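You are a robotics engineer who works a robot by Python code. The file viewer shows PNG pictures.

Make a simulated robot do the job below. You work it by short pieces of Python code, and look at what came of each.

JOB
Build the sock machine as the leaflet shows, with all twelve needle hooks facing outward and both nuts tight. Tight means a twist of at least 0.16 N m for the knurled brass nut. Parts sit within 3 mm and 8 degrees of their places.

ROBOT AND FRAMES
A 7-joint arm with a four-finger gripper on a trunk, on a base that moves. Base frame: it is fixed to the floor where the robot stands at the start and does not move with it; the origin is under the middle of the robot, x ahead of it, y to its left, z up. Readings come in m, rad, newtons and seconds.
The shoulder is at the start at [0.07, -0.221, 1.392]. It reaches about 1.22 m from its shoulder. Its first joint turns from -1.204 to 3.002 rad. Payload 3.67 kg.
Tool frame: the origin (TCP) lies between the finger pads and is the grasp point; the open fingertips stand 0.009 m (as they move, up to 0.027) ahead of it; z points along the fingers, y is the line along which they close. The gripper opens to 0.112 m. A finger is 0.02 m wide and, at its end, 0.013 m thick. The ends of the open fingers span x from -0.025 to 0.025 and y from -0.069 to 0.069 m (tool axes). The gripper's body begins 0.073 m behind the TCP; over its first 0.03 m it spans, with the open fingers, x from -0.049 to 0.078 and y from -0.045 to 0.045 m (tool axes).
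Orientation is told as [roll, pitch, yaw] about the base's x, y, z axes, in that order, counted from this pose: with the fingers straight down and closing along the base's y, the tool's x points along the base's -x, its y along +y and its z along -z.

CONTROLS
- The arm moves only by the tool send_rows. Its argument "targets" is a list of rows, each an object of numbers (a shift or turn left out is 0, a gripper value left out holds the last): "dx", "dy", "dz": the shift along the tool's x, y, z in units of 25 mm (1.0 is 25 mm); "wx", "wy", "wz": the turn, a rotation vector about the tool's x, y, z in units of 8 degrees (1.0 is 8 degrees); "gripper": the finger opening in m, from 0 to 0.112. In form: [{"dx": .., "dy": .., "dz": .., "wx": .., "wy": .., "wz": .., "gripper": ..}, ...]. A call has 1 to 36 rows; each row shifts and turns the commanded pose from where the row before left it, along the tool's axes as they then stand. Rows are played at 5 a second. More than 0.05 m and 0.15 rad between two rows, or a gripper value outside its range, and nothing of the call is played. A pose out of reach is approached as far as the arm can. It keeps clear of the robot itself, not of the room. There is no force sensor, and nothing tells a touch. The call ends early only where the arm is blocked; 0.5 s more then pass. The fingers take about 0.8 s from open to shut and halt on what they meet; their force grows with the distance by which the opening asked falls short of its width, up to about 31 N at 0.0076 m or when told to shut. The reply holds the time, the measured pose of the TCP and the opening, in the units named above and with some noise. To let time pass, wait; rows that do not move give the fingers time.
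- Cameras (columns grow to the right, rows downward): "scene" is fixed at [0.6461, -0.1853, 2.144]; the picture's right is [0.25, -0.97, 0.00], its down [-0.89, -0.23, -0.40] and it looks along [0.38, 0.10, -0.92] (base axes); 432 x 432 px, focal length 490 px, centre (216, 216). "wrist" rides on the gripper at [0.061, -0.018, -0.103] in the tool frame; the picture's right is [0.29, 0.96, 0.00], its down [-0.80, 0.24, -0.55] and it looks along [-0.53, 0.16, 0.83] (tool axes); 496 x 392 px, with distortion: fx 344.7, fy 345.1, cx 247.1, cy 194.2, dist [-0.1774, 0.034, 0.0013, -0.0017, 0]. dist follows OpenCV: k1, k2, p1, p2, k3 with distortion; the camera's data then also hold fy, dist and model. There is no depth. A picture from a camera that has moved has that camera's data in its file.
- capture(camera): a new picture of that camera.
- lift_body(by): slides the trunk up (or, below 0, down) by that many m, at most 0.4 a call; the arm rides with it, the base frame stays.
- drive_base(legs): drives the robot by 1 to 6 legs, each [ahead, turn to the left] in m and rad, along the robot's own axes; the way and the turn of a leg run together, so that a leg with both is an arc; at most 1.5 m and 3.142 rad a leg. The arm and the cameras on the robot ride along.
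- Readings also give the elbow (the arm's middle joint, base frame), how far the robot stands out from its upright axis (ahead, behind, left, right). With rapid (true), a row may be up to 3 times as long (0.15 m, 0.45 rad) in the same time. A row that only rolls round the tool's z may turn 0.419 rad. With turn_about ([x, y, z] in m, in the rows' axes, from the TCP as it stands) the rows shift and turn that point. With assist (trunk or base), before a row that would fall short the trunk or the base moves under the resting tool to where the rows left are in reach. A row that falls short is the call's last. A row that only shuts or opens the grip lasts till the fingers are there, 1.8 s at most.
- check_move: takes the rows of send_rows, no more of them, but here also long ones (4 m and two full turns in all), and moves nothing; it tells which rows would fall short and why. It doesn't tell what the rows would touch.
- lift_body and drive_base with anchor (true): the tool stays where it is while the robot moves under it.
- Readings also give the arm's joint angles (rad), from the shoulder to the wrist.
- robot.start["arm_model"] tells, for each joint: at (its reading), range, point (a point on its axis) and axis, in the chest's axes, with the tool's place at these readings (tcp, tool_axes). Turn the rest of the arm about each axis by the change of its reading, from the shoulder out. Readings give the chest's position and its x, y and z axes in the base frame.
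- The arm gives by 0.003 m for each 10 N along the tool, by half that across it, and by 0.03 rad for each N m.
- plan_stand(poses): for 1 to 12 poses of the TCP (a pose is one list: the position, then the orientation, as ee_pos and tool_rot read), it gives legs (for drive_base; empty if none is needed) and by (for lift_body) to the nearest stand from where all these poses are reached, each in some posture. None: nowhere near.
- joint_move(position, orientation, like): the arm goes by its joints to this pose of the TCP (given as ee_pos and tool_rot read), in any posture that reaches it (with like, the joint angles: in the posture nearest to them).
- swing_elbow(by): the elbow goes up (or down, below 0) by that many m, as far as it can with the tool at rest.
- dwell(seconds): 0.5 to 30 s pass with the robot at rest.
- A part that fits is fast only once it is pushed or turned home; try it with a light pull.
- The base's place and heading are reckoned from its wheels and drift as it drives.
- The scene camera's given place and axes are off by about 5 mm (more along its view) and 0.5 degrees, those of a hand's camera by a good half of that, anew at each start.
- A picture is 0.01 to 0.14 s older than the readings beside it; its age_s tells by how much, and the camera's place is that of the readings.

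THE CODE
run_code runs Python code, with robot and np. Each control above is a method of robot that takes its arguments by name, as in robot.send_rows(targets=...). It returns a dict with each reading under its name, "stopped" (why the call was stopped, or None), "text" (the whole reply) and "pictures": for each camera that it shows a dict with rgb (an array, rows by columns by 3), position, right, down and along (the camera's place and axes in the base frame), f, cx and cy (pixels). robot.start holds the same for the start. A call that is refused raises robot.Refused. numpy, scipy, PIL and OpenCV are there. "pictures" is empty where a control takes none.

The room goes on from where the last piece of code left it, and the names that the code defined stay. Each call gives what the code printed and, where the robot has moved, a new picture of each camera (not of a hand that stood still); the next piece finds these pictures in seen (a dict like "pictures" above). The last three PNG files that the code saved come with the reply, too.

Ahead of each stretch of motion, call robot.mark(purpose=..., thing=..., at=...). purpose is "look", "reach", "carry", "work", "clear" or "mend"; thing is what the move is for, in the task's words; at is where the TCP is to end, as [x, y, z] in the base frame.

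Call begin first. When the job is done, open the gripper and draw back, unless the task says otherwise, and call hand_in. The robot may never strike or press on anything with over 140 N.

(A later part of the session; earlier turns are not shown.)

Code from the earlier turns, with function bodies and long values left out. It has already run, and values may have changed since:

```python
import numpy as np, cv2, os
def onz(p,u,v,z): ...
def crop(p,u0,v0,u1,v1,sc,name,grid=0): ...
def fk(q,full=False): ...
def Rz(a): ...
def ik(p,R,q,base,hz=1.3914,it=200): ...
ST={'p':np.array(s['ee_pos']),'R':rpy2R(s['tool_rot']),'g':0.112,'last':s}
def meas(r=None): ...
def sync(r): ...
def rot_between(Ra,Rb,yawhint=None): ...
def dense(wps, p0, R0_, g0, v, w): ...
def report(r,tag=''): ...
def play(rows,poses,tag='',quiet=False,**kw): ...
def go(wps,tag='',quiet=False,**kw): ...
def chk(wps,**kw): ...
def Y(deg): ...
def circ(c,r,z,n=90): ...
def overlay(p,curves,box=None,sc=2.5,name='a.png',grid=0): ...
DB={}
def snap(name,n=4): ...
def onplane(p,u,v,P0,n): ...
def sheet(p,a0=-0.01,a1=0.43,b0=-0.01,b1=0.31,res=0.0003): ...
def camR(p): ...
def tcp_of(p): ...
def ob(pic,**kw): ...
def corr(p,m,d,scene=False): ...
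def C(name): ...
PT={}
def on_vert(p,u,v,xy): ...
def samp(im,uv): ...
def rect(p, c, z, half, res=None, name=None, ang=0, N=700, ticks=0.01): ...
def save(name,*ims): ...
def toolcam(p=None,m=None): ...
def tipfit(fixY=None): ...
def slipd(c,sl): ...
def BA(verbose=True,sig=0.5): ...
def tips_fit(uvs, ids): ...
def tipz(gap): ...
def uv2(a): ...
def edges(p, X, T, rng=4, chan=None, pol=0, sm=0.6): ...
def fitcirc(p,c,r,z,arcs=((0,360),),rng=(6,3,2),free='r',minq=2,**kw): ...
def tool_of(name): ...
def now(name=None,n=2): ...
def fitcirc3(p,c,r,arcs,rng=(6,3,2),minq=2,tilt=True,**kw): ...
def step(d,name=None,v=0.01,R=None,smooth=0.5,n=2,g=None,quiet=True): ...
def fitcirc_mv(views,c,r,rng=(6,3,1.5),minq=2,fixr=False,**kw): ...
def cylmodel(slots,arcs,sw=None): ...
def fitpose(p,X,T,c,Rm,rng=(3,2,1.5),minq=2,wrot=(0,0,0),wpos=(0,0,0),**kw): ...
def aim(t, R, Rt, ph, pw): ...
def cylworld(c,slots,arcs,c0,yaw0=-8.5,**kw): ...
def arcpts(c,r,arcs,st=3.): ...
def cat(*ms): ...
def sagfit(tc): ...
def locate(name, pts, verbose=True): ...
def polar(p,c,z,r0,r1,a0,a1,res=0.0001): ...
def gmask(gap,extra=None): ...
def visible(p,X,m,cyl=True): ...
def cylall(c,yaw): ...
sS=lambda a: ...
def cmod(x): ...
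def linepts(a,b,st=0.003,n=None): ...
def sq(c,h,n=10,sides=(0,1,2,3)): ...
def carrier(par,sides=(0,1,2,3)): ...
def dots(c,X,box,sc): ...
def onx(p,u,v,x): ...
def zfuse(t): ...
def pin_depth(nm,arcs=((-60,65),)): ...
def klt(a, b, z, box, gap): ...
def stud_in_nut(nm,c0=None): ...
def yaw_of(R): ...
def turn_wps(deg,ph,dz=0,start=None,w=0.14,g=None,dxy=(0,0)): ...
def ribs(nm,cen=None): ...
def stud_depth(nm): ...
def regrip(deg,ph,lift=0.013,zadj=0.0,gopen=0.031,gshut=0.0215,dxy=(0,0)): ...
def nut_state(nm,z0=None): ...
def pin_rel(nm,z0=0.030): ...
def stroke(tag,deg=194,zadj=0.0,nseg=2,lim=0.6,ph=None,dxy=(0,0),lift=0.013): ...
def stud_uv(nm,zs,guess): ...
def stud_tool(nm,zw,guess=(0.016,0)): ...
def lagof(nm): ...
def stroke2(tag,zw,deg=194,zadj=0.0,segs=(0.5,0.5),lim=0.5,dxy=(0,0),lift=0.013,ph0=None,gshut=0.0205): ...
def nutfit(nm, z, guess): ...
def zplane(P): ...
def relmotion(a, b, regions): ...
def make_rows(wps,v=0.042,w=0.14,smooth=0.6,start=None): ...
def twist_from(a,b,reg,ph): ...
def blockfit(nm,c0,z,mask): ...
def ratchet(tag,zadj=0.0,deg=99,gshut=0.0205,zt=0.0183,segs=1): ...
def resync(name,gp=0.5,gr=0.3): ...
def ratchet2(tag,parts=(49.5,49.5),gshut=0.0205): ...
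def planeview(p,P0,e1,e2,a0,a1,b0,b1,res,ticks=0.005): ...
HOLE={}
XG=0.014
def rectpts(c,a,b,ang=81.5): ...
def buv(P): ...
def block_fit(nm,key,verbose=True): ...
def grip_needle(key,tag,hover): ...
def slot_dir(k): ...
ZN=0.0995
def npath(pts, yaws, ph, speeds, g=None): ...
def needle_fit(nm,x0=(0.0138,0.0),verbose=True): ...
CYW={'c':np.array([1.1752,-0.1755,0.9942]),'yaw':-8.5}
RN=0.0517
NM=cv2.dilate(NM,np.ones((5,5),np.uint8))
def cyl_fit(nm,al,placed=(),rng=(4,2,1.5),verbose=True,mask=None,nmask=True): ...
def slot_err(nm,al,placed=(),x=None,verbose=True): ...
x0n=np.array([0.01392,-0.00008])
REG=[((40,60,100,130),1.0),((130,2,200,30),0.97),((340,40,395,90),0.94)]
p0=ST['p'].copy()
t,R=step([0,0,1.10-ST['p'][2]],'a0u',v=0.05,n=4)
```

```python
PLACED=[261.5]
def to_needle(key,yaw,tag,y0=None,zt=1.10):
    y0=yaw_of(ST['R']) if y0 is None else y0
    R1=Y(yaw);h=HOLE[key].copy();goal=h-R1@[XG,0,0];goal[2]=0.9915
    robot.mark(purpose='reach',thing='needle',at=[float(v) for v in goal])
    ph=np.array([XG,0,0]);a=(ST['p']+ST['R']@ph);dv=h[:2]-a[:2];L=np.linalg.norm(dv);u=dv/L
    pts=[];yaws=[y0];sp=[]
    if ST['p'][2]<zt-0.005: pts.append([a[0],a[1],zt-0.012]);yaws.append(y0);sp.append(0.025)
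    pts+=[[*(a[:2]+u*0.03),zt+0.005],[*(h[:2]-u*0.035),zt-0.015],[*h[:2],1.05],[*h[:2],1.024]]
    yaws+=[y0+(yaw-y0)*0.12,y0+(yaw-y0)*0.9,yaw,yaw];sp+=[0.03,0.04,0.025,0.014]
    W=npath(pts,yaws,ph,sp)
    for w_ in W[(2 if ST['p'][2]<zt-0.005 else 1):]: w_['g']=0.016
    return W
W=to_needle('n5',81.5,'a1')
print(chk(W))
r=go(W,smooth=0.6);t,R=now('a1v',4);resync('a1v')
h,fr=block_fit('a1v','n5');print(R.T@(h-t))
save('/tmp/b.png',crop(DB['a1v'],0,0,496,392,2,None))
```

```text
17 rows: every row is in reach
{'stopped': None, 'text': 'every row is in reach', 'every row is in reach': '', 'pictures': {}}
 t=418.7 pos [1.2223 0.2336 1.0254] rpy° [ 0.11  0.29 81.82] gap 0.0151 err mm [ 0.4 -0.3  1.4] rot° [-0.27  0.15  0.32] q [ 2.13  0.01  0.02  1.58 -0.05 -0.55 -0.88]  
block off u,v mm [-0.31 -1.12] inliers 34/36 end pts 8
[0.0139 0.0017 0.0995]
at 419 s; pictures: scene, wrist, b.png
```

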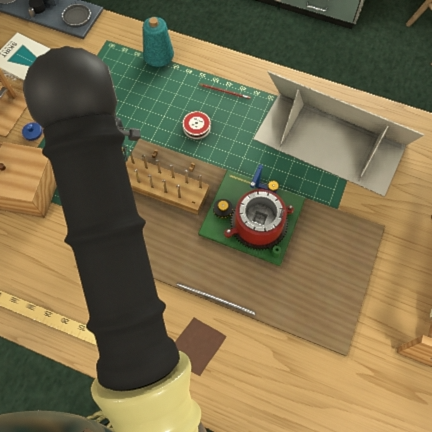

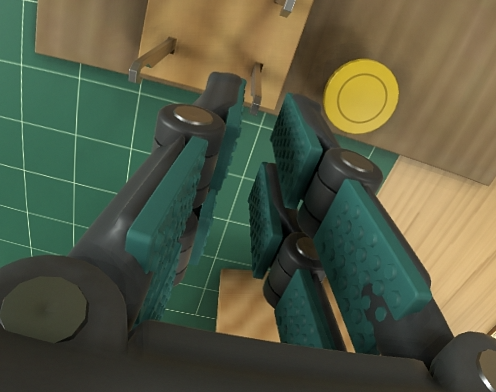

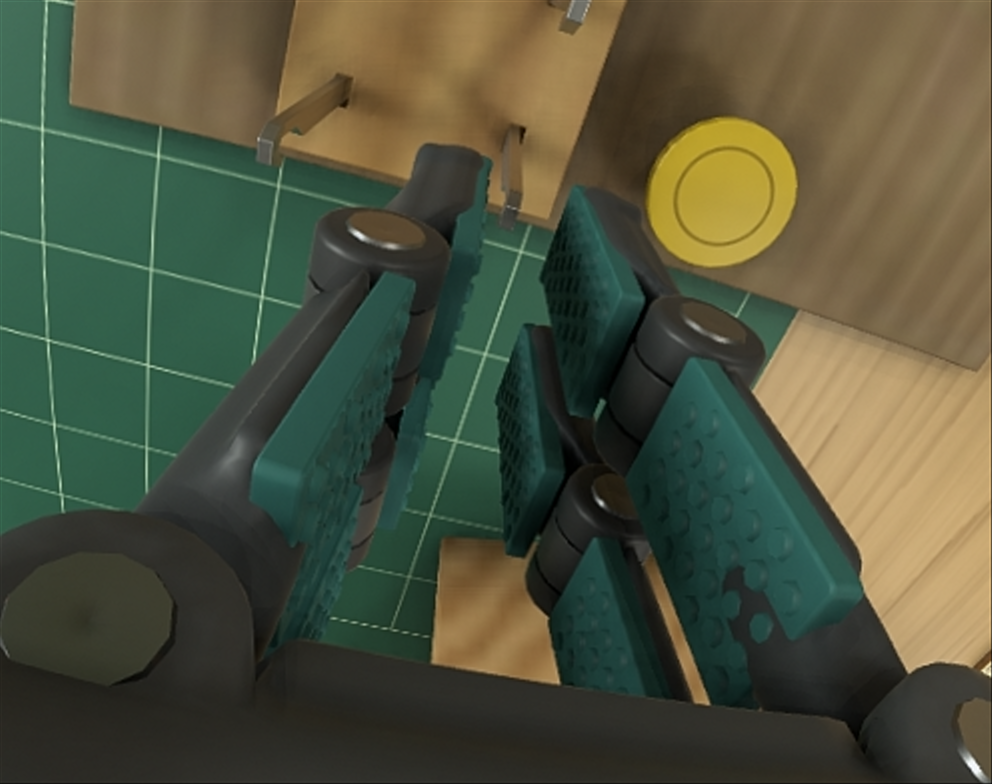

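```python
save('/tmp/b.png',crop(DB['a1v'],115,0,310,125,5,None,grid=10))
save('/tmp/a.png',crop(DB['a1v'],235,50,280,125,10,None,grid=10),crop(DB['a1v'],120,25,185,100,10,None,grid=10))
print([k for k in DB.keys()])
```

```text
['v0', 'v1', 'L1', 'L2', 'S', 'g1', 'g2', 'g3', 'g4', 'g5', 'g6', 'g7', 'g8', 'g9', 'g10', 'c1', 'c2', 'c3', 'c4', 'c5', 'c6', 's1', 's2', 's3', 's4', 's5', 's6', 's7', 's8', 's9', 's10', 'p0', 'p1', 'p2', 'p3', 'p4', 'p5', 'p6', 'p7', 'p8', 'k1', 'k2', 'k3', 'k4', 'k5', 'k6', 'k7', 'n1', 'n2', 'n3', 'n4', 'n5', 'n6', 'n7', 'n8', 'n9', 'n10', 'n11', 'n12', 'n13', 'n14_0', 'n14_1', 'n15o', 'n15c', 'n15_0', 'n15_1', 'n16o', 'n16c', 'n16_0', 'n16_1', 'n16_2', 'n17o', 'n17c', 'n17_0', 'n17_1', 'n17_2', 'n18o', 'n18c', 'n18_0', 'n18_1', 'n18_2', 'n19o', 'n19c', 'n19_0', 'n19_1', 'n20o', 'n20c', 'n20_0', 'n20_1', 'n20_2', 'n20_3', 't0', 't1', 't2', 't3', 't4', 'u0', 'u1', 'u2', 'u3', 'u4', 'u5', 'm1', 'm2', 'm3', 'm4', 'm5', 'm6', 'm7', 'm8', 'r1o', 'r1e', 'r2o', 'r2e', 'r3o', 'r3e', 'r4o', 'r4e', 'r5o', 'r5e', 'r6o', 'r6e', 'r7o', 'r7e', 'r8o', 'r8e', 'r9o', 'r9e', 'r10o', 'r10e', 'r11o', 'r11e', 'r12o', 'r12e', 'r13o', 'r13e', 'r14o', 'r14e', 'r15o', 'r15_0', 'r15_1', 'r16o', 'r16e', 'r16f', 'a0', 'a0d', 'a0g', 'a0u', 'a0h', 'a0l', 'a0i', 'a0j', 'a0k', 'a0m', 'a0p', 'a0o', 'a1v']
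at 419 s; pictures: b.png, a.png
```

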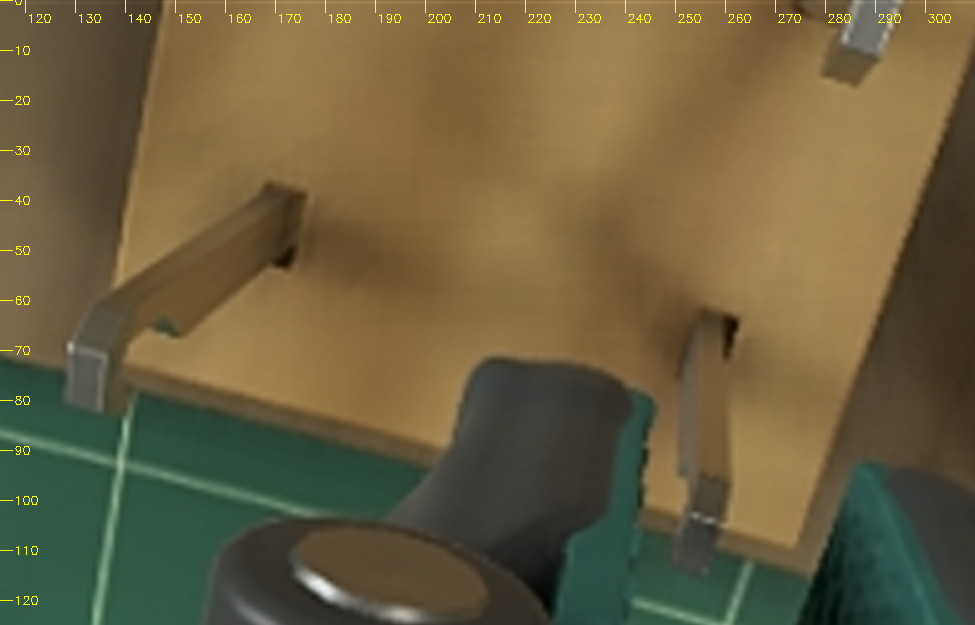

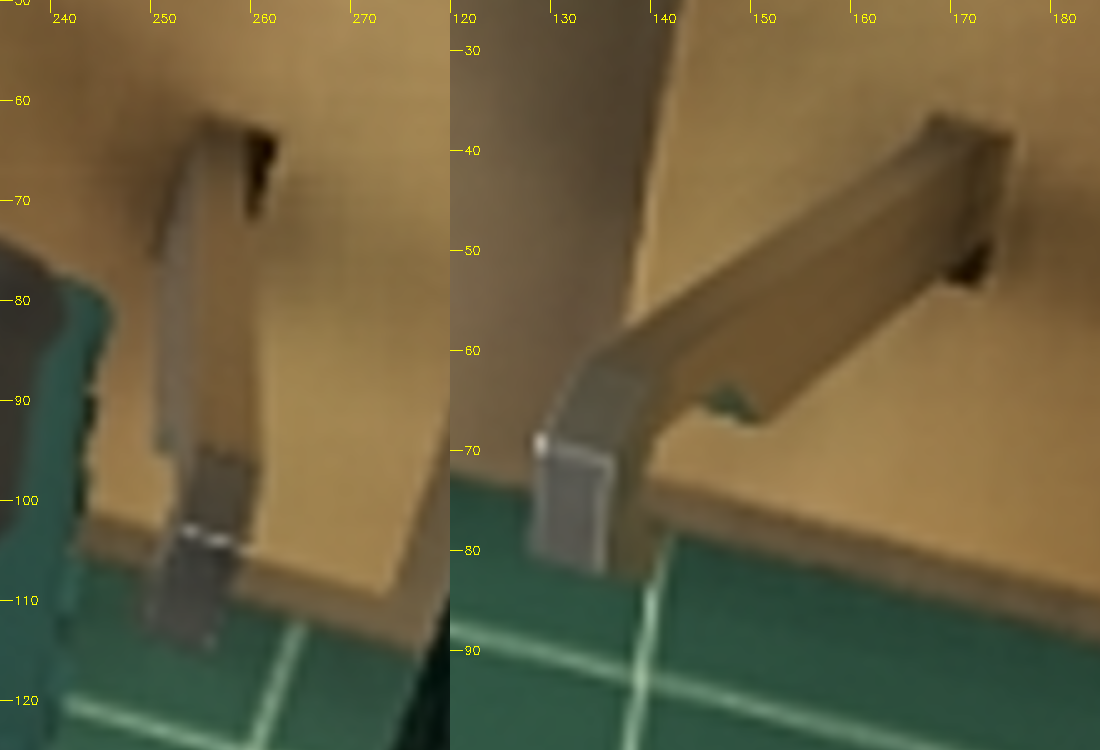

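```python
ok=grip_needle('n5','a1','a1v')
save('/tmp/b.png',crop(DB['a1d'],200,30,320,170,4,None,grid=10),crop(DB['a1g'],200,30,320,170,4,None,grid=10))
```

```text
block off u,v mm [-0.31 -1.12] inliers 34/36 end pts 8
block off u,v mm [ 0.34 -0.51] inliers 24/28 end pts 5
hole in hand [14.3 -0.  67.3] z err 1.3
gap 0.003
at 421 s; pictures: scene, wrist, b.png
```

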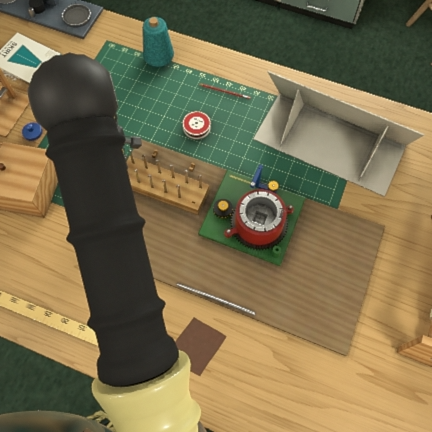

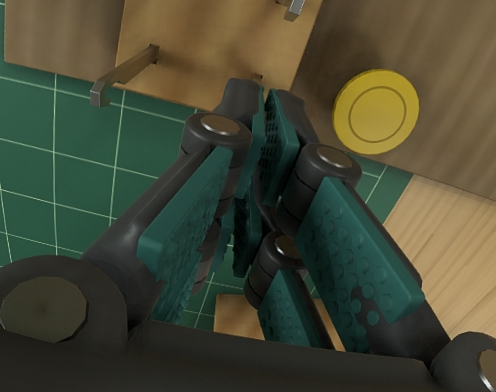

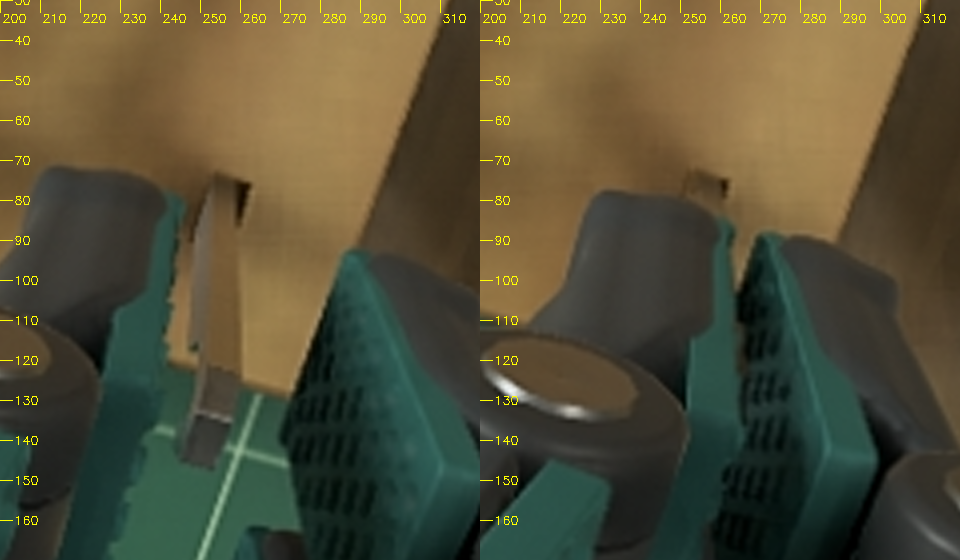

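```python
def slot_xy(al): return (CYW['c']+RN*uv2(al))[:2]
def seg_dist(p,a,b):
    a=np.array(a);b=np.array(b);s=np.clip((p-a)@(b-a)/((b-a)@(b-a)),0,1);return np.linalg.norm(p-a-s*(b-a))
def clear_report(W,smooth,held=True):
    rows,poses=make_rows(W,smooth=smooth);worst={}
    prev=(ST['p'],ST['R']);P=[]
    for p,R,g in poses:
        for k in (0.25,0.5,0.75,1.0): P.append((prev[0]+(p-prev[0])*k,prev[1] if k<0.6 else R))
        prev=(p,R)
    for p,R in P:
        b=p+R@[XG,0,ZN if held else 0.027]
        for a in PLACED:
            d=np.hypot(np.linalg.norm(b[:2]-slot_xy(a)),max(0,b[2]-1.043));worst['placed']=min(worst.get('placed',1),d)
        d=np.hypot(seg_dist(b[:2],(1.288,-0.148),(1.231,-0.137)),max(0,b[2]-1.02));worst['carrier']=min(worst.get('carrier',1),d)
        for k in LEFT:
            d=np.hypot(np.linalg.norm(b[:2]-HOLE[k][:2]),max(0,b[2]-0.987));worst['block']=min(worst.get('block',1),d)
        if np.linalg.norm(b[:2]-CYW['c'][:2])<0.075: worst['rim']=min(worst.get('rim',1),b[2]-0.9945)
    return {k:round(v*1e3,1) for k,v in worst.items()},len(rows)
def to_slot(al,yaw,y0,zt=1.145,zh=1.1015):
    ph=np.array([XG,0,0]);a=ST['p']+ST['R']@ph;s=slot_xy(al);dv=s-a[:2];L=np.linalg.norm(dv);u=dv/L
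    pts=[[a[0],a[1],a[2]+0.040],[a[0],a[1],1.098],[*(a[:2]+u*0.035),zt-0.005],[*(s-u*0.014),zt+0.004],[*s,zt-0.016],[*s,zh]]
    yaws=[y0,y0,y0+(yaw-y0)*0.06,y0+(yaw-y0)*0.18,y0+(yaw-y0)*0.95,yaw,yaw]
    W=npath(pts,yaws,ph,[0.016,0.03,0.035,0.04,0.02,0.012])
    tilt=ST['R']@Y(y0).T
    W[0]['R']=ST['R'];W[0]['p']=ST['p']+[0,0,0.040]
    goal=W[-1]['p'].copy();goal[2]=1.048
    return W,goal
LEFT=['f0','n1','f1','n2','f2','n3','f3','n4','f4','f5']
W,goal=to_slot(-68.5,-68.5,81.5)
print(clear_report(W,0.6));print(chk(W)['text'])
robot.mark(purpose='carry',thing='needle',at=[float(v) for v in goal])
r=go(W,smooth=0.6);t,R=now('a1h',4);resync('a1h')
x,Xn,n,res=needle_fit('a1h');print(x*1e3,n,res)
e,x,Xc=slot_err('a1h',-68.5,PLACED,x=x)
save('/tmp/a.png',dots(C('a1h'),np.r_[Xc,Xn@R.T+t],(150,0,370,130),4.5))
save('/tmp/b.png',crop(DB['a1h'],220,30,300,100,12,None,grid=10))
```

```text
({'placed': np.float64(26.8), 'carrier': np.float64(42.8), 'block': np.float64(37.3), 'rim': np.float64(7.5)}, 28)
28 rows: every row is in reach
every row is in reach
 t=427.3 pos [ 1.1994 -0.2376  1.1018] rpy° [  0.06  -0.11 -68.41] gap 0.003 err mm [ 0.1 -1.   0.3] rot° [-0.09 -0.1   0.09] q [ 2.31  0.2  -0.7   1.92  0.76 -0.58  0.39]  
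[13.5782  0.0512] 20 0.20055048208863957
cyl [-1.34 -0.39 -0.02] [ 0.    0.   -0.01] (65, 0.07) of 65
needle [13.58  0.05] e [ 1.14 -0.44  7.88]
at 427 s; pictures: scene, wrist, a.png, b.png
```

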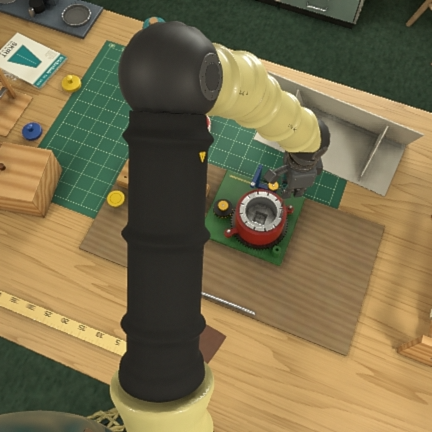

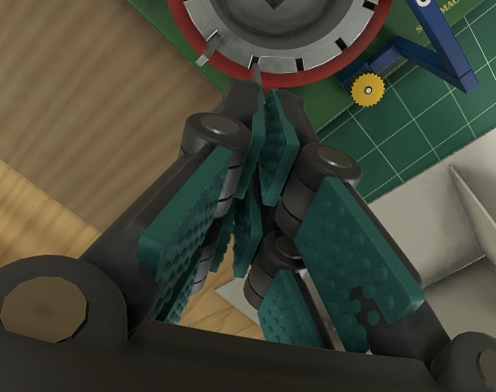

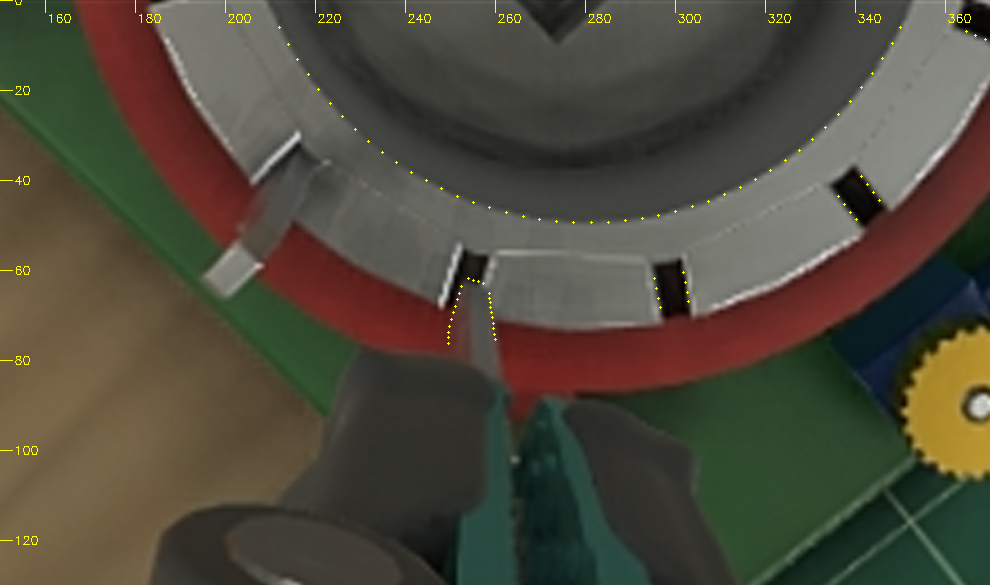

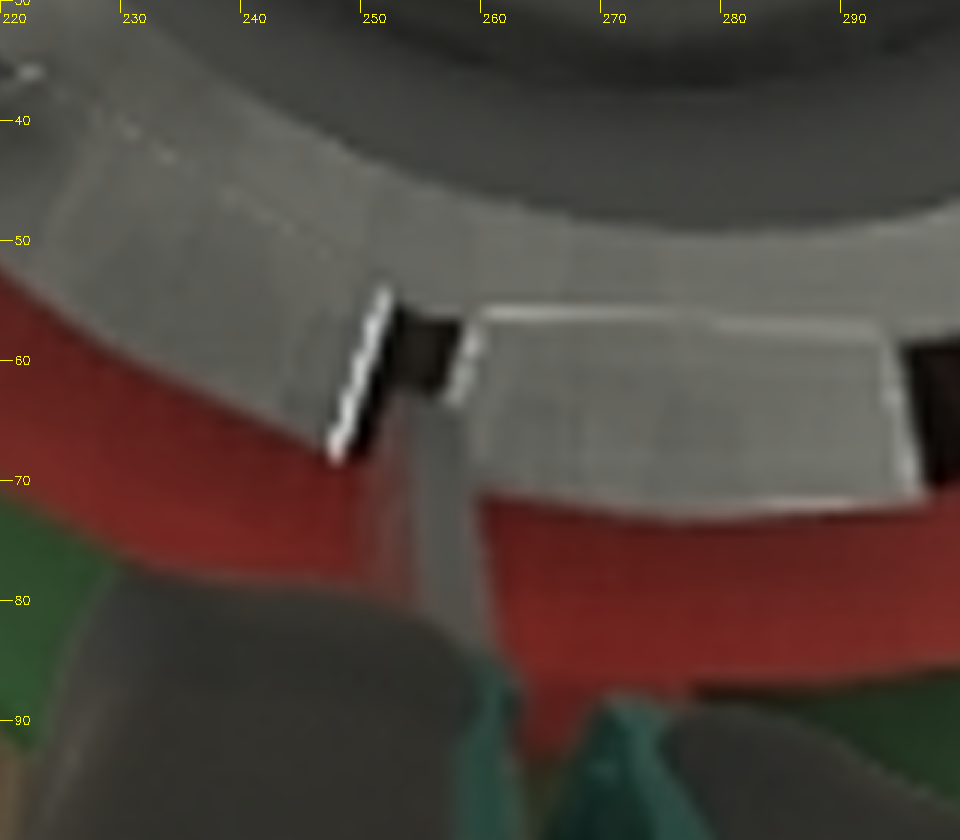

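```python
RN=0.0519
def line_up(tag,al,x):
    e,x,Xc=slot_err(tag+'h',al,PLACED,x=x,verbose=False)
    t,R=step(ST['R']@[e[0],e[1],e[2]-0.0015],tag+'l',v=0.006,n=4)
    e,x,Xc=slot_err(tag+'l',al,PLACED,x=x);return e
xn=x.copy()
e=line_up('a1',-68.5,xn)
save('/tmp/b.png',crop(DB['a1l'],220,30,300,100,12,None,grid=10))
```

```text
cyl [-1.36  0.07  0.36] [ 0.   -0.    0.02] (73, 0.08) of 73
needle [13.58  0.05] e [-0.65 -0.13  1.59]
at 429 s; pictures: scene, wrist, b.png
```

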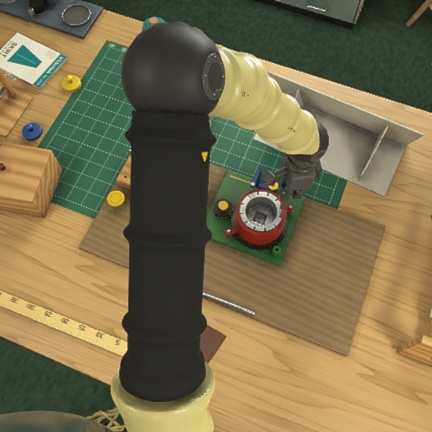

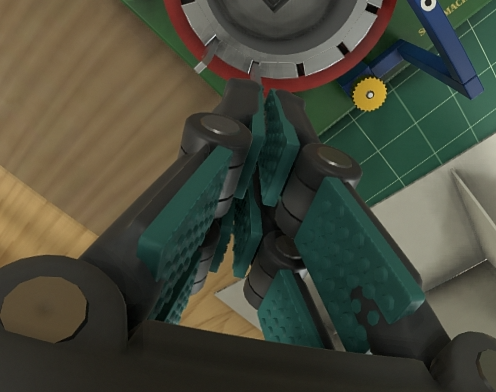

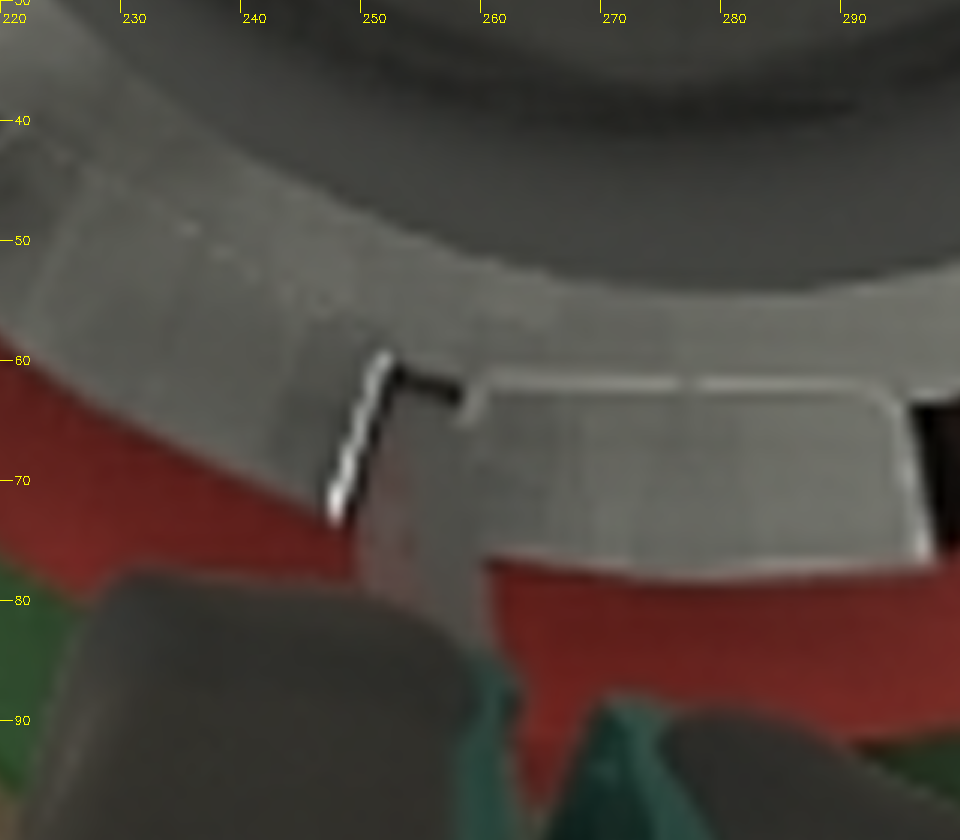

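```python
def enter(tag,al,x,e):
    t0,R0=tool_of(tag+'l');z0=zfuse(t0)-ST['p'][2]
    t,R=step(ST['R']@[0.9*e[0],0.8*e[1],e[2]+0.0055],tag+'i',v=0.006,n=4)
    e2,x,Xc=slot_err(tag+'i',al,PLACED,x=x);dz=zfuse(t)-ST['p'][2]-z0
    print('z err change %.2f'%(dz*1e3))
    return e2,dz
def slide(tag,al,x,e2):
    t0,R0=tool_of(tag+'i');z0=zfuse(t0)-ST['p'][2]
    dep=-e2[2];lat=ST['R']@[0.5*e2[0],0.5*e2[1],0];p0=ST['p'].copy()
    go([dict(p=p0+lat+[0,0,-(0.040-dep)],v=0.02),dict(p=p0+lat+[0,0,-(0.0468-dep)],v=0.008)],smooth=0.5,quiet=True)
    t,R=now(tag+'k',4);e3,x,Xc=slot_err(tag+'k',al,PLACED,x=x);dz=zfuse(t)-ST['p'][2]-z0
    print('z err change %.2f'%(dz*1e3),'z',round(zfuse(t),4));return e3,dz
e2,dz=enter('a1',-68.5,xn,e)
if e2[2]<-0.0042 and dz<0.0018:
    e3,dz=slide('a1',-68.5,xn,e2)
    save('/tmp/b.png',*[crop(DB['a1'+k],230,40,290,150,5,None,grid=10) for k in 'lik'])
else: save('/tmp/b.png',*[crop(DB['a1'+k],230,40,290,150,7,None,grid=10) for k in 'li'])
```

```text
cyl [-0.85 -0.58 -0.1 ] [-0.    0.    0.01] (71, 0.06) of 71
needle [13.58  0.05] e [-0.07  0.61 -5.91]
z err change -0.68
cyl [-0.88  0.79 -0.7 ] [0.   0.   0.01] (75, 0.1) of 77
needle [13.58  0.05] e [ -0.35   0.36 -45.45]
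z err change 0.30 z 1.0476
at 431 s; pictures: scene, wrist, b.png
```

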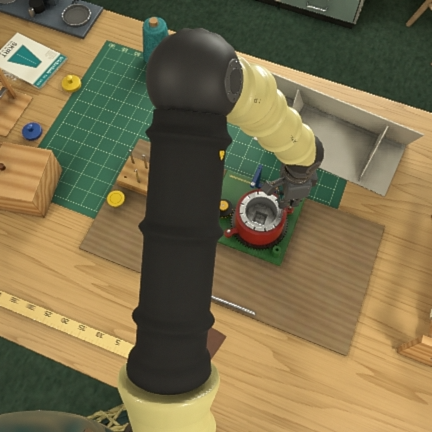

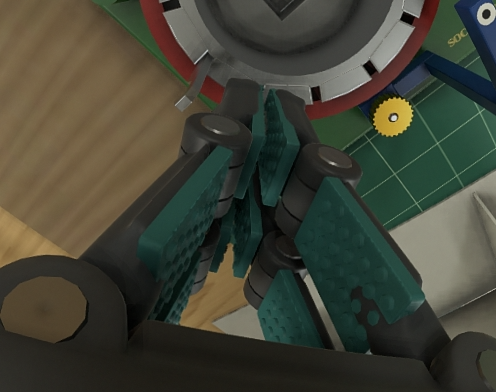

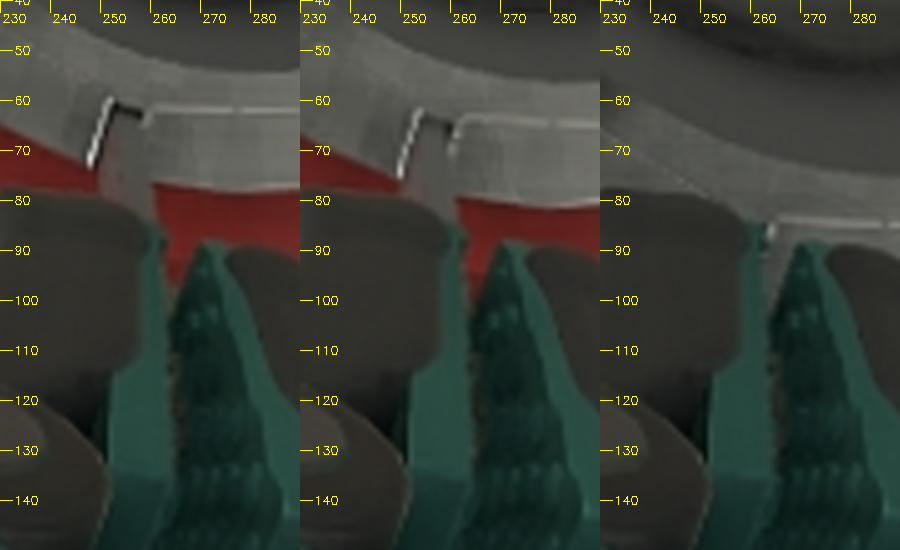

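```python
def release_and_next(al,key,yaw,y0,tag):
    p0=ST['p'].copy()
    robot.mark(purpose='clear',thing='needle',at=[float(p0[0]),float(p0[1]),1.085])
    go([dict(g=0.011,n=2)],smooth=0,quiet=True)
    PLACED.append(al)
    ph=np.array([XG,0,0]);a=(ST['p']+ST['R']@ph);h=HOLE[key];dv=h[:2]-a[:2];u=dv/np.linalg.norm(dv);zt=1.10
    pts=[[a[0],a[1],1.075],[a[0],a[1],1.092],[*(a[:2]+u*0.025),zt+0.005],[*(h[:2]-u*0.03),zt-0.015],[*h[:2],1.055],[*h[:2],1.024]]
    yaws=[y0,y0,y0,y0+(yaw-y0)*0.12,y0+(yaw-y0)*0.9,yaw,yaw]
    W=npath(pts,yaws,ph,[0.016,0.025,0.03,0.04,0.025,0.014])
    W[0]['R']=ST['R'];W[0]['p']=np.r_[ST['p'][:2],1.075]
    for w_ in W[2:]: w_['g']=0.016
    rows,poses=make_rows(W,smooth=0.5)
    # the way out is marked as clearing, the rest as the reach
    goal=h-Y(yaw)@ph;goal[2]=0.9915
    c=robot.check_move(targets=rows[:36])
    if 'every row is in reach' not in c['text']: print(c['text']);return None
    robot.mark(purpose='reach',thing='needle',at=[float(v) for v in goal])
    r=play(rows,poses,'',False);t,R=now(tag+'v',4);resync(tag+'v')
    hh,fr=block_fit(tag+'v',key);print('hole in hand',((R.T@(hh-t))*1e3).round(1))
    return fr
print({k:PT[k] for k in PT})
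```

```text
{'cstud': array([ 1.2816, -0.1918,  0.9434]), 'postA': array([ 1.2299, -0.25  ,  0.9424]), 'pstud': array([ 1.1909, -0.0704,  0.9419]), 'postB': array([ 1.121 , -0.1021,  0.942 ]), 'sock': array([ 1.1001, -0.2374,  0.9418]), 'boss': array([ 1.1755, -0.1758,  0.9359]), 'plNL': array([ 1.109 , -0.0216,  0.9048]), 'gear': array([ 1.1886, -0.4137,  0.8992]), 'pinion': array([ 1.0339, -0.0457,  0.9095]), 'nut1': array([ 1.0008, -0.126 ,  0.9029]), 'rodA': array([ 0.9611, -0.0013,  0.8928]), 'rodB': array([ 0.9322, -0.2169,  0.8946]), 'cyl': array([1.034 , 0.0673, 0.9608]), 'blue': array([1.0173, 0.1833, 0.9107]), 'yellow': array([1.1523, 0.2284, 0.9145]), 'earR': array([ 1.0206, -0.4615,  0.8977]), 'sp1': array([ 0.8899, -0.0652,  0.8801]), 'sp2': array([ 0.8615, -0.1588,  0.8807]), 'earL': array([ 0.9678, -0.2841,  0.8974]), 'plFR': array([ 1.2854, -0.2852,  0.907 ]), 'b1': array([1.0339, 0.1908, 0.9117]), 'b2': array([1.0259, 0.1684, 0.9094]), 'b3': array([1.0019, 0.1743, 0.9103]), 'b4': array([1.0093, 0.1977, 0.9121]), 'k1': array([1.0656, 0.1622, 1.002 ]), 'k2': array([1.056 , 0.1655, 1.0011]), 'ktop': array([1.0604, 0.1706, 0.9996])}
at 431 s; pictures: none, as the robot has not moved
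```

```python
def release(al):
    p0=ST['p'].copy()
    robot.mark(purpose='clear',thing='needle',at=[float(p0[0]),float(p0[1]),1.082])
    r1,p1=make_rows([dict(g=0.011,n=3)],smooth=0)
    r2,p2=make_rows([dict(p=np.r_[p0[:2],1.082],v=0.018)],smooth=0.35,start=p1[-1])
    play(r1+r2,p1+p2,'',True);PLACED.append(al)
def next_needle(key,yaw,y0,tag):
    ph=np.array([XG,0,0]);a=(ST['p']+ST['R']@ph);h=HOLE[key];dv=h[:2]-a[:2];u=dv/np.linalg.norm(dv);zt=1.10
    pts=[[*(a[:2]+u*0.02),zt],[*(h[:2]-u*0.03),zt-0.015],[*h[:2],1.055],[*h[:2],1.024]]
    yaws=[y0,y0+(yaw-y0)*0.10,y0+(yaw-y0)*0.9,yaw,yaw]
    W=npath(pts,yaws,ph,[0.03,0.04,0.025,0.014],g=0.016)
    rows,poses=make_rows(W,smooth=0.5)
    goal=h-Y(yaw)@ph;goal[2]=0.9915
    c=robot.check_move(targets=rows[:36])
    if 'every row is in reach' not in c['text']: print(c['text']);return None
    robot.mark(purpose='reach',thing='needle',at=[float(v) for v in goal])
    r=play(rows,poses,'',False);t,R=now(tag+'v',4);resync(tag+'v')
    hh,fr=block_fit(tag+'v',key);print('hole in hand',((R.T@(hh-t))*1e3).round(1))
    return fr
release(-68.5);now('a1u',3)
fr=next_needle('f0',-98.5,-68.5,'a2')
save('/tmp/a.png',crop(DB['a1u'],150,0,350,160,5,None,grid=10))
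save('/tmp/b.png',crop(DB['a2v'],150,0,400,160,4,None,grid=10))
```

```text
t=435.8 pos [ 1.235  -0.0066  1.0233] rpy° [ -0.11  -0.34 -98.15] gap 0.0154 err mm [-1.2  2.2 -0.7] rot° [-0.32  0.16  0.35] q [ 2.07 -0.14 -0.57  1.78  1.03 -0.66  1.12]  
block off u,v mm [-0.3   2.22] inliers 33/36 end pts 7
hole in hand [13.6  0.2 98.1]
at 436 s; pictures: scene, wrist, a.png, b.png
```

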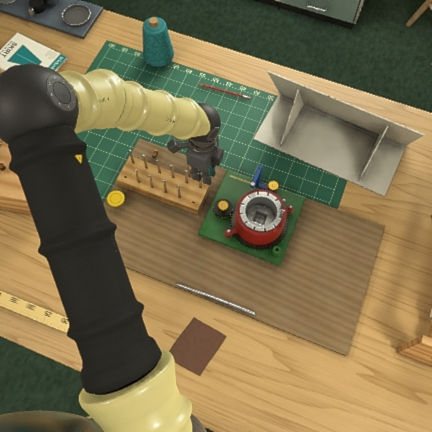

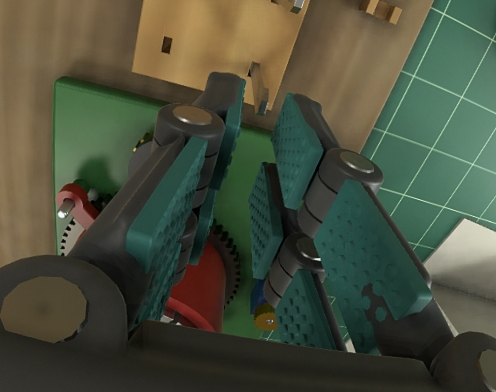

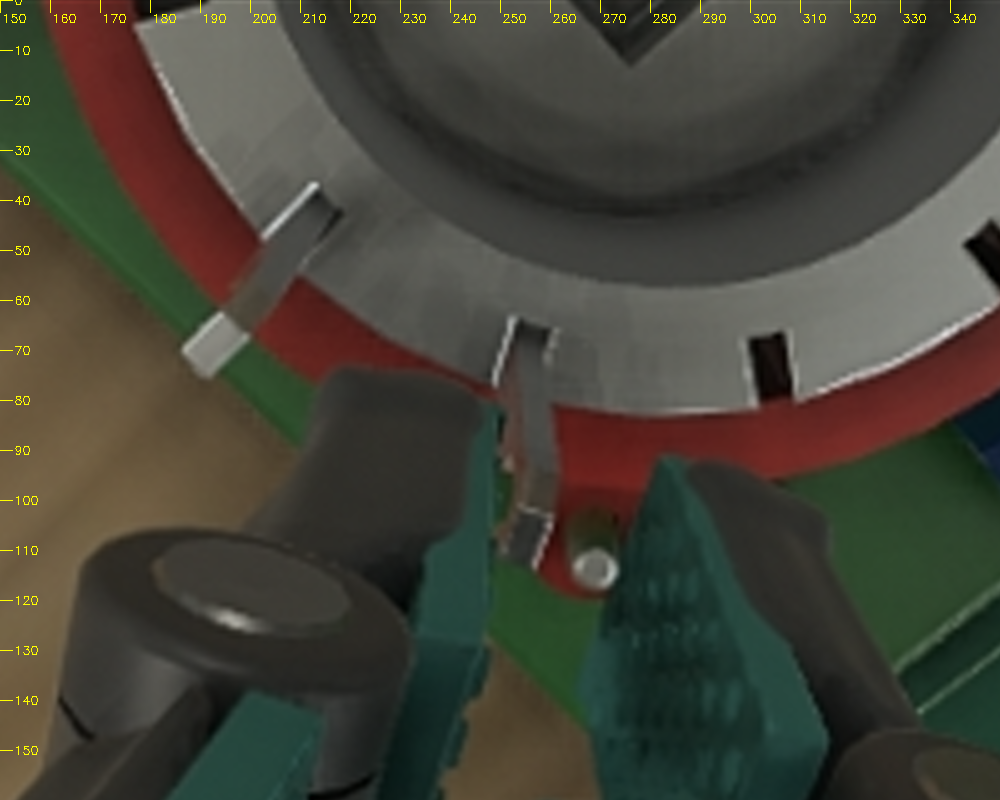

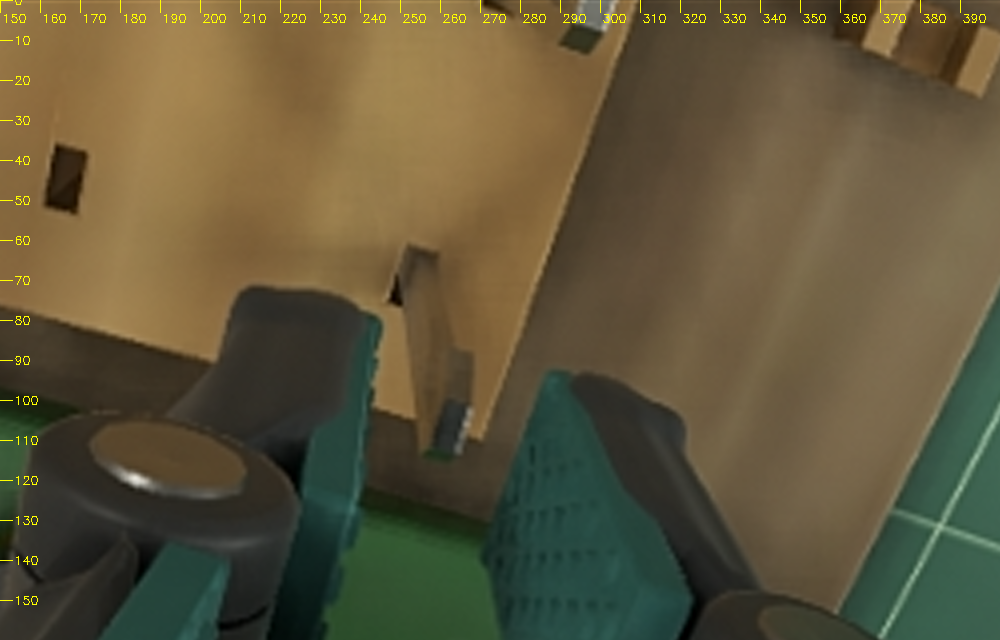

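```python
def carry(tag,key,al,yaw,y0,zt=1.145):
    LEFT.remove(key)
    W,goal=to_slot(al,yaw,y0,zt=zt);cr,n=clear_report(W,0.6);print(cr,n)
    if min(cr.get('placed',1e3),cr.get('carrier',1e3),cr.get('block',1e3))<15: print('too close');LEFT.append(key);return None
    rows,poses=make_rows(W,smooth=0.6);c=robot.check_move(targets=rows[:36])
    if 'every row is in reach' not in c['text']: print(c['text']);LEFT.append(key);return None
    robot.mark(purpose='carry',thing='needle',at=[float(v) for v in goal])
    r=play(rows,poses,'',False);t,R=now(tag+'h',4);resync(tag+'h')
    x,Xn,n,res=needle_fit(tag+'h');print('needle fit',x*1e3,n,res)
    e,x,Xc=slot_err(tag+'h',al,PLACED,x=x)
    save('/tmp/a.png',dots(C(tag+'h'),np.r_[Xc,Xn@R.T+t],(150,0,370,150),4.5))
    save('/tmp/b.png',crop(DB[tag+'h'],230,40,280,95,9,None,grid=10),dots(C(tag+'h'),Xn@R.T+t,(230,40,280,95),9))
    return x
ok=grip_needle('f0','a2','a2v')
if ok and 0.002<ST['last']['finger_gap']<0.0045:
    xn=carry('a2','f0',231.5,51.5,-98.5,zt=1.15)
```

```text
block off u,v mm [-0.3   2.22] inliers 33/36 end pts 7
block off u,v mm [-2.17  0.27] inliers 17/28 end pts 7
hole in hand [14.8 -0.7 66.6] z err 0.4
gap 0.0031
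{'placed': np.float64(26.8), 'carrier': np.float64(58.5), 'block': np.float64(41.6), 'rim': np.float64(7.5)} 28
 t=444.3 pos [ 1.1499 -0.2055  1.1022] rpy° [-0.17 -0.23 51.45] gap 0.0031 err mm [-1.7 -0.3  0.7] rot° [ 0.07 -0.28 -0.05] q [ 2.55  0.44 -0.48  2.05 -0.13 -0.37 -0.92]  
needle fit [14.0592 -0.1625] 24 0.15260745110941826
cyl [-0.48 -0.22 -0.04] [ 0.   -0.    0.01] (38, 0.09) of 38
needle [14.06 -0.16] e [ 0.7  -0.93  8.41]
at 444 s; pictures: scene, wrist, a.png, b.png
```

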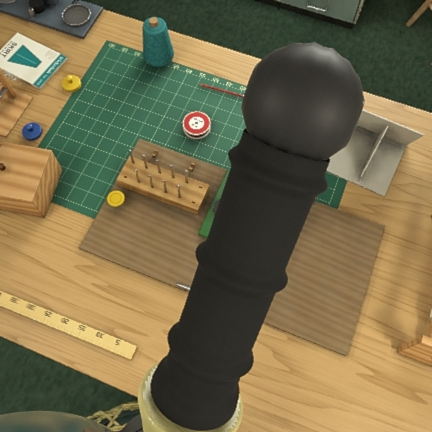

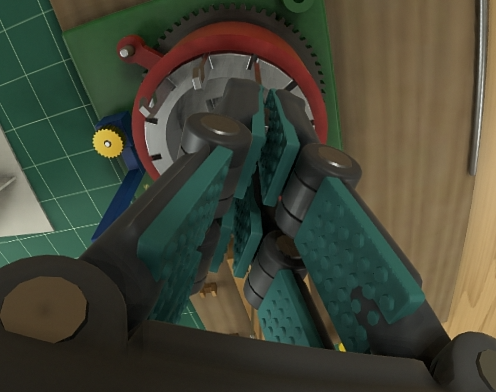

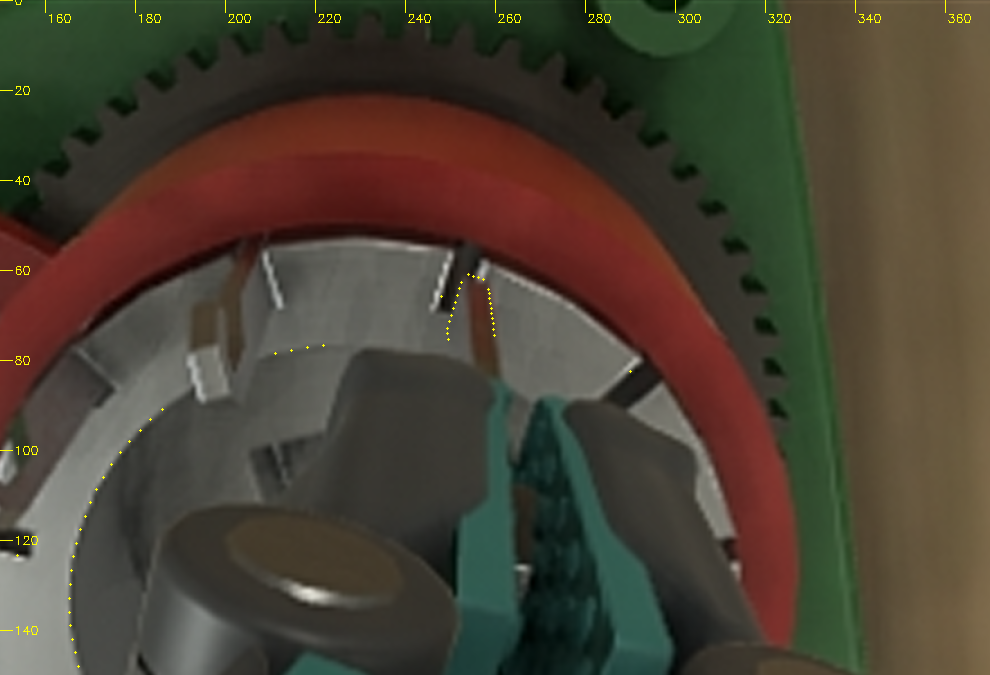

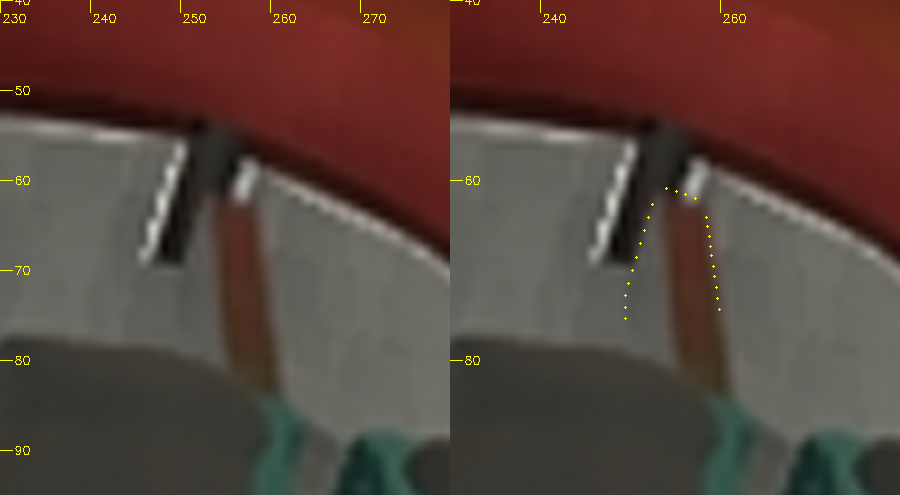

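```python
e=line_up('a2',231.5,xn)
save('/tmp/b.png',crop(DB['a2l'],230,40,290,95,14,None,grid=10))
```

```text
cyl [ 0.   -0.67 -0.35] [-0.    0.   -0.09] (29, 0.07) of 29
needle [14.06 -0.16] e [ 0.05  1.53 -0.  ]
at 445 s; pictures: scene, wrist, b.png
```

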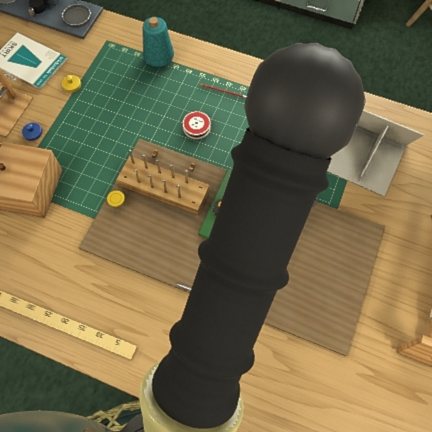

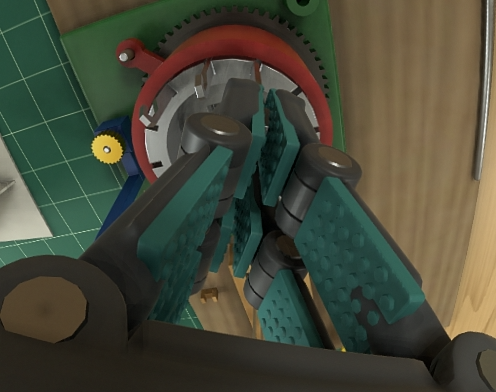

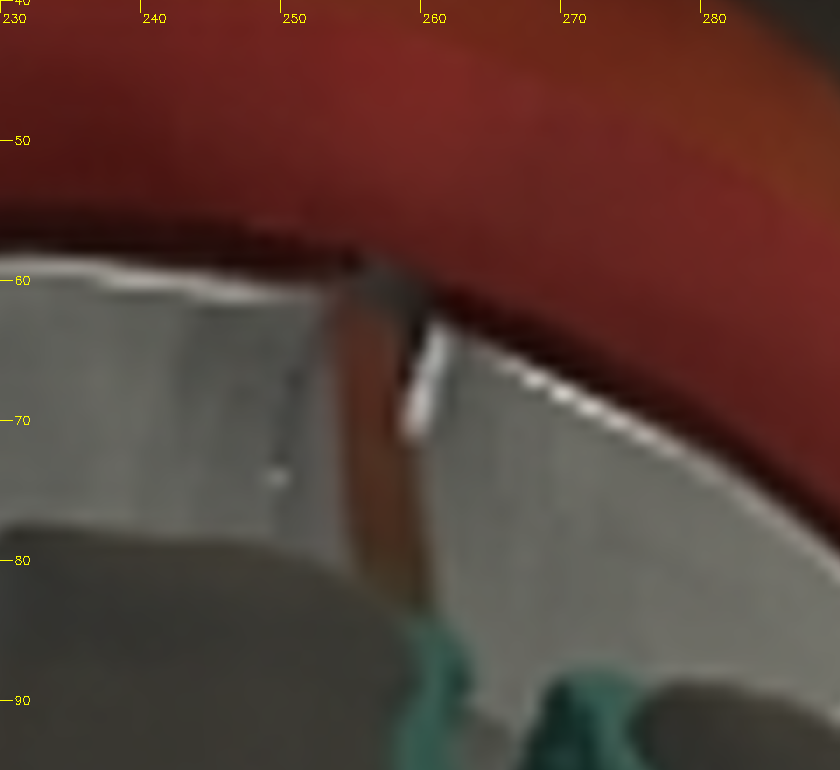

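```python
t,R=now('a2l',4);e,x,Xc=slot_err('a2l',231.5,PLACED,x=xn)
print(t,ST['p'],zfuse(t))
for nm in ['a2h','a2l']: print(nm,tool_of(nm)[0],DB[nm]['meas'][0],np.degrees(rot_between(Y(51.5),tool_of(nm)[1])))
# measure the teeth's outer edge and the shell's outer top edge against the cylinder in pictures with good fits
for nm,al,pl in [('a0h',261.5,[]),('a0l',261.5,[]),('a1h',-68.5,[261.5]),('a1l',-68.5,[261.5])]:
    cc,RR,Xc,q=cyl_fit(nm,al,pl,verbose=False);c=C(nm)
    out=[]
    for rad,dz in ((0.0567,0),(0.0666,-0.008)):
        a=np.arange(0,360,3.);a=a[(np.abs((a+15)%30-15)>5)|(rad>0.06)]
        X=np.array([cc+RR@(rad*uv2(k))+[0,0,dz] for k in a]);T=np.array([RR@uv2(k+90) for k in a])
        ok=visible(c,X,NM,False);m,n_,qq=edges(c,X[ok],T[ok],2.5)
        P=np.array([onz(c,*u,cc[2]+dz) for u in m]);rr=np.linalg.norm((P-cc)[:,:2],axis=1)
        g=qq>2;out.append((np.round(np.percentile(rr[g],[10,50,90])*1e3,2),int(g.sum())))
    print(nm,out)
```

```text
cyl [ 0.01 -0.67 -0.36] [-0.   0.  -0.1] (29, 0.07) of 29
needle [14.06 -0.16] e [0.05 1.53 0.01]
[ 1.1523 -0.2068  1.0934] [ 1.1512 -0.2062  1.0949] 1.0934524416074636
a2h [ 1.1504 -0.2044  1.1021] [ 1.1499 -0.2055  1.1022] [ 0.1326 -0.1974 -0.1721]
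a2l [ 1.1523 -0.2068  1.0934] [ 1.1509 -0.208   1.0935] [ 0.1041 -0.2313 -0.2094]
a0h [(array([55.37, 55.48, 55.55]), 17), (array([65.35, 66.  , 66.55]), 49)]
a0l [(array([55.34, 55.44, 55.53]), 9), (array([65.43, 66.03, 66.5 ]), 44)]
a1h [(array([55.43, 55.46, 55.47]), 3), (array([65.64, 66.29, 66.41]), 36)]
a1l [(array([55.45, 55.45, 55.45]), 1), (array([65.59, 66.29, 66.41]), 37)]
at 445 s; pictures: none, as the robot has not moved
```

```python
_cylall0=cylall
def cylall(c,yaw):
    X,T=_cylall0(np.zeros(3),0)
    a=np.arange(0,360,2.);a=a[np.abs((a+15)%30-15)>5]
    X=np.r_[X,[0.05546*uv2(k) for k in a]];T=np.r_[T,[uv2(k+90) for k in a]]
    return X@Rz(np.radians(yaw)).T+c,T@Rz(np.radians(yaw)).T
e,x,Xc=slot_err('a2l',231.5,PLACED,x=xn)
t,R=step(ST['R']@[e[0],0.85*e[1],e[2]-0.0008],'a2l',v=0.006,n=4)
e,x,Xc=slot_err('a2l',231.5,PLACED,x=xn)
save('/tmp/b.png',crop(DB['a2l'],230,40,290,95,14,None,grid=10))
save('/tmp/a.png',dots(C('a2l'),Xc,(130,30,340,180),4.5))
```

```text
cyl [ 0.37 -0.38 -1.26] [-0.   -0.   -0.04] (73, 0.09) of 73
needle [14.06 -0.16] e [-0.4   1.37  0.91]
cyl [ 1.47 -0.82  0.09] [-0.   -0.   -0.06] (79, 0.09) of 79
needle [14.06 -0.16] e [ 0.03 -0.89  1.4 ]
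at 447 s; pictures: scene, wrist, b.png, a.png
```

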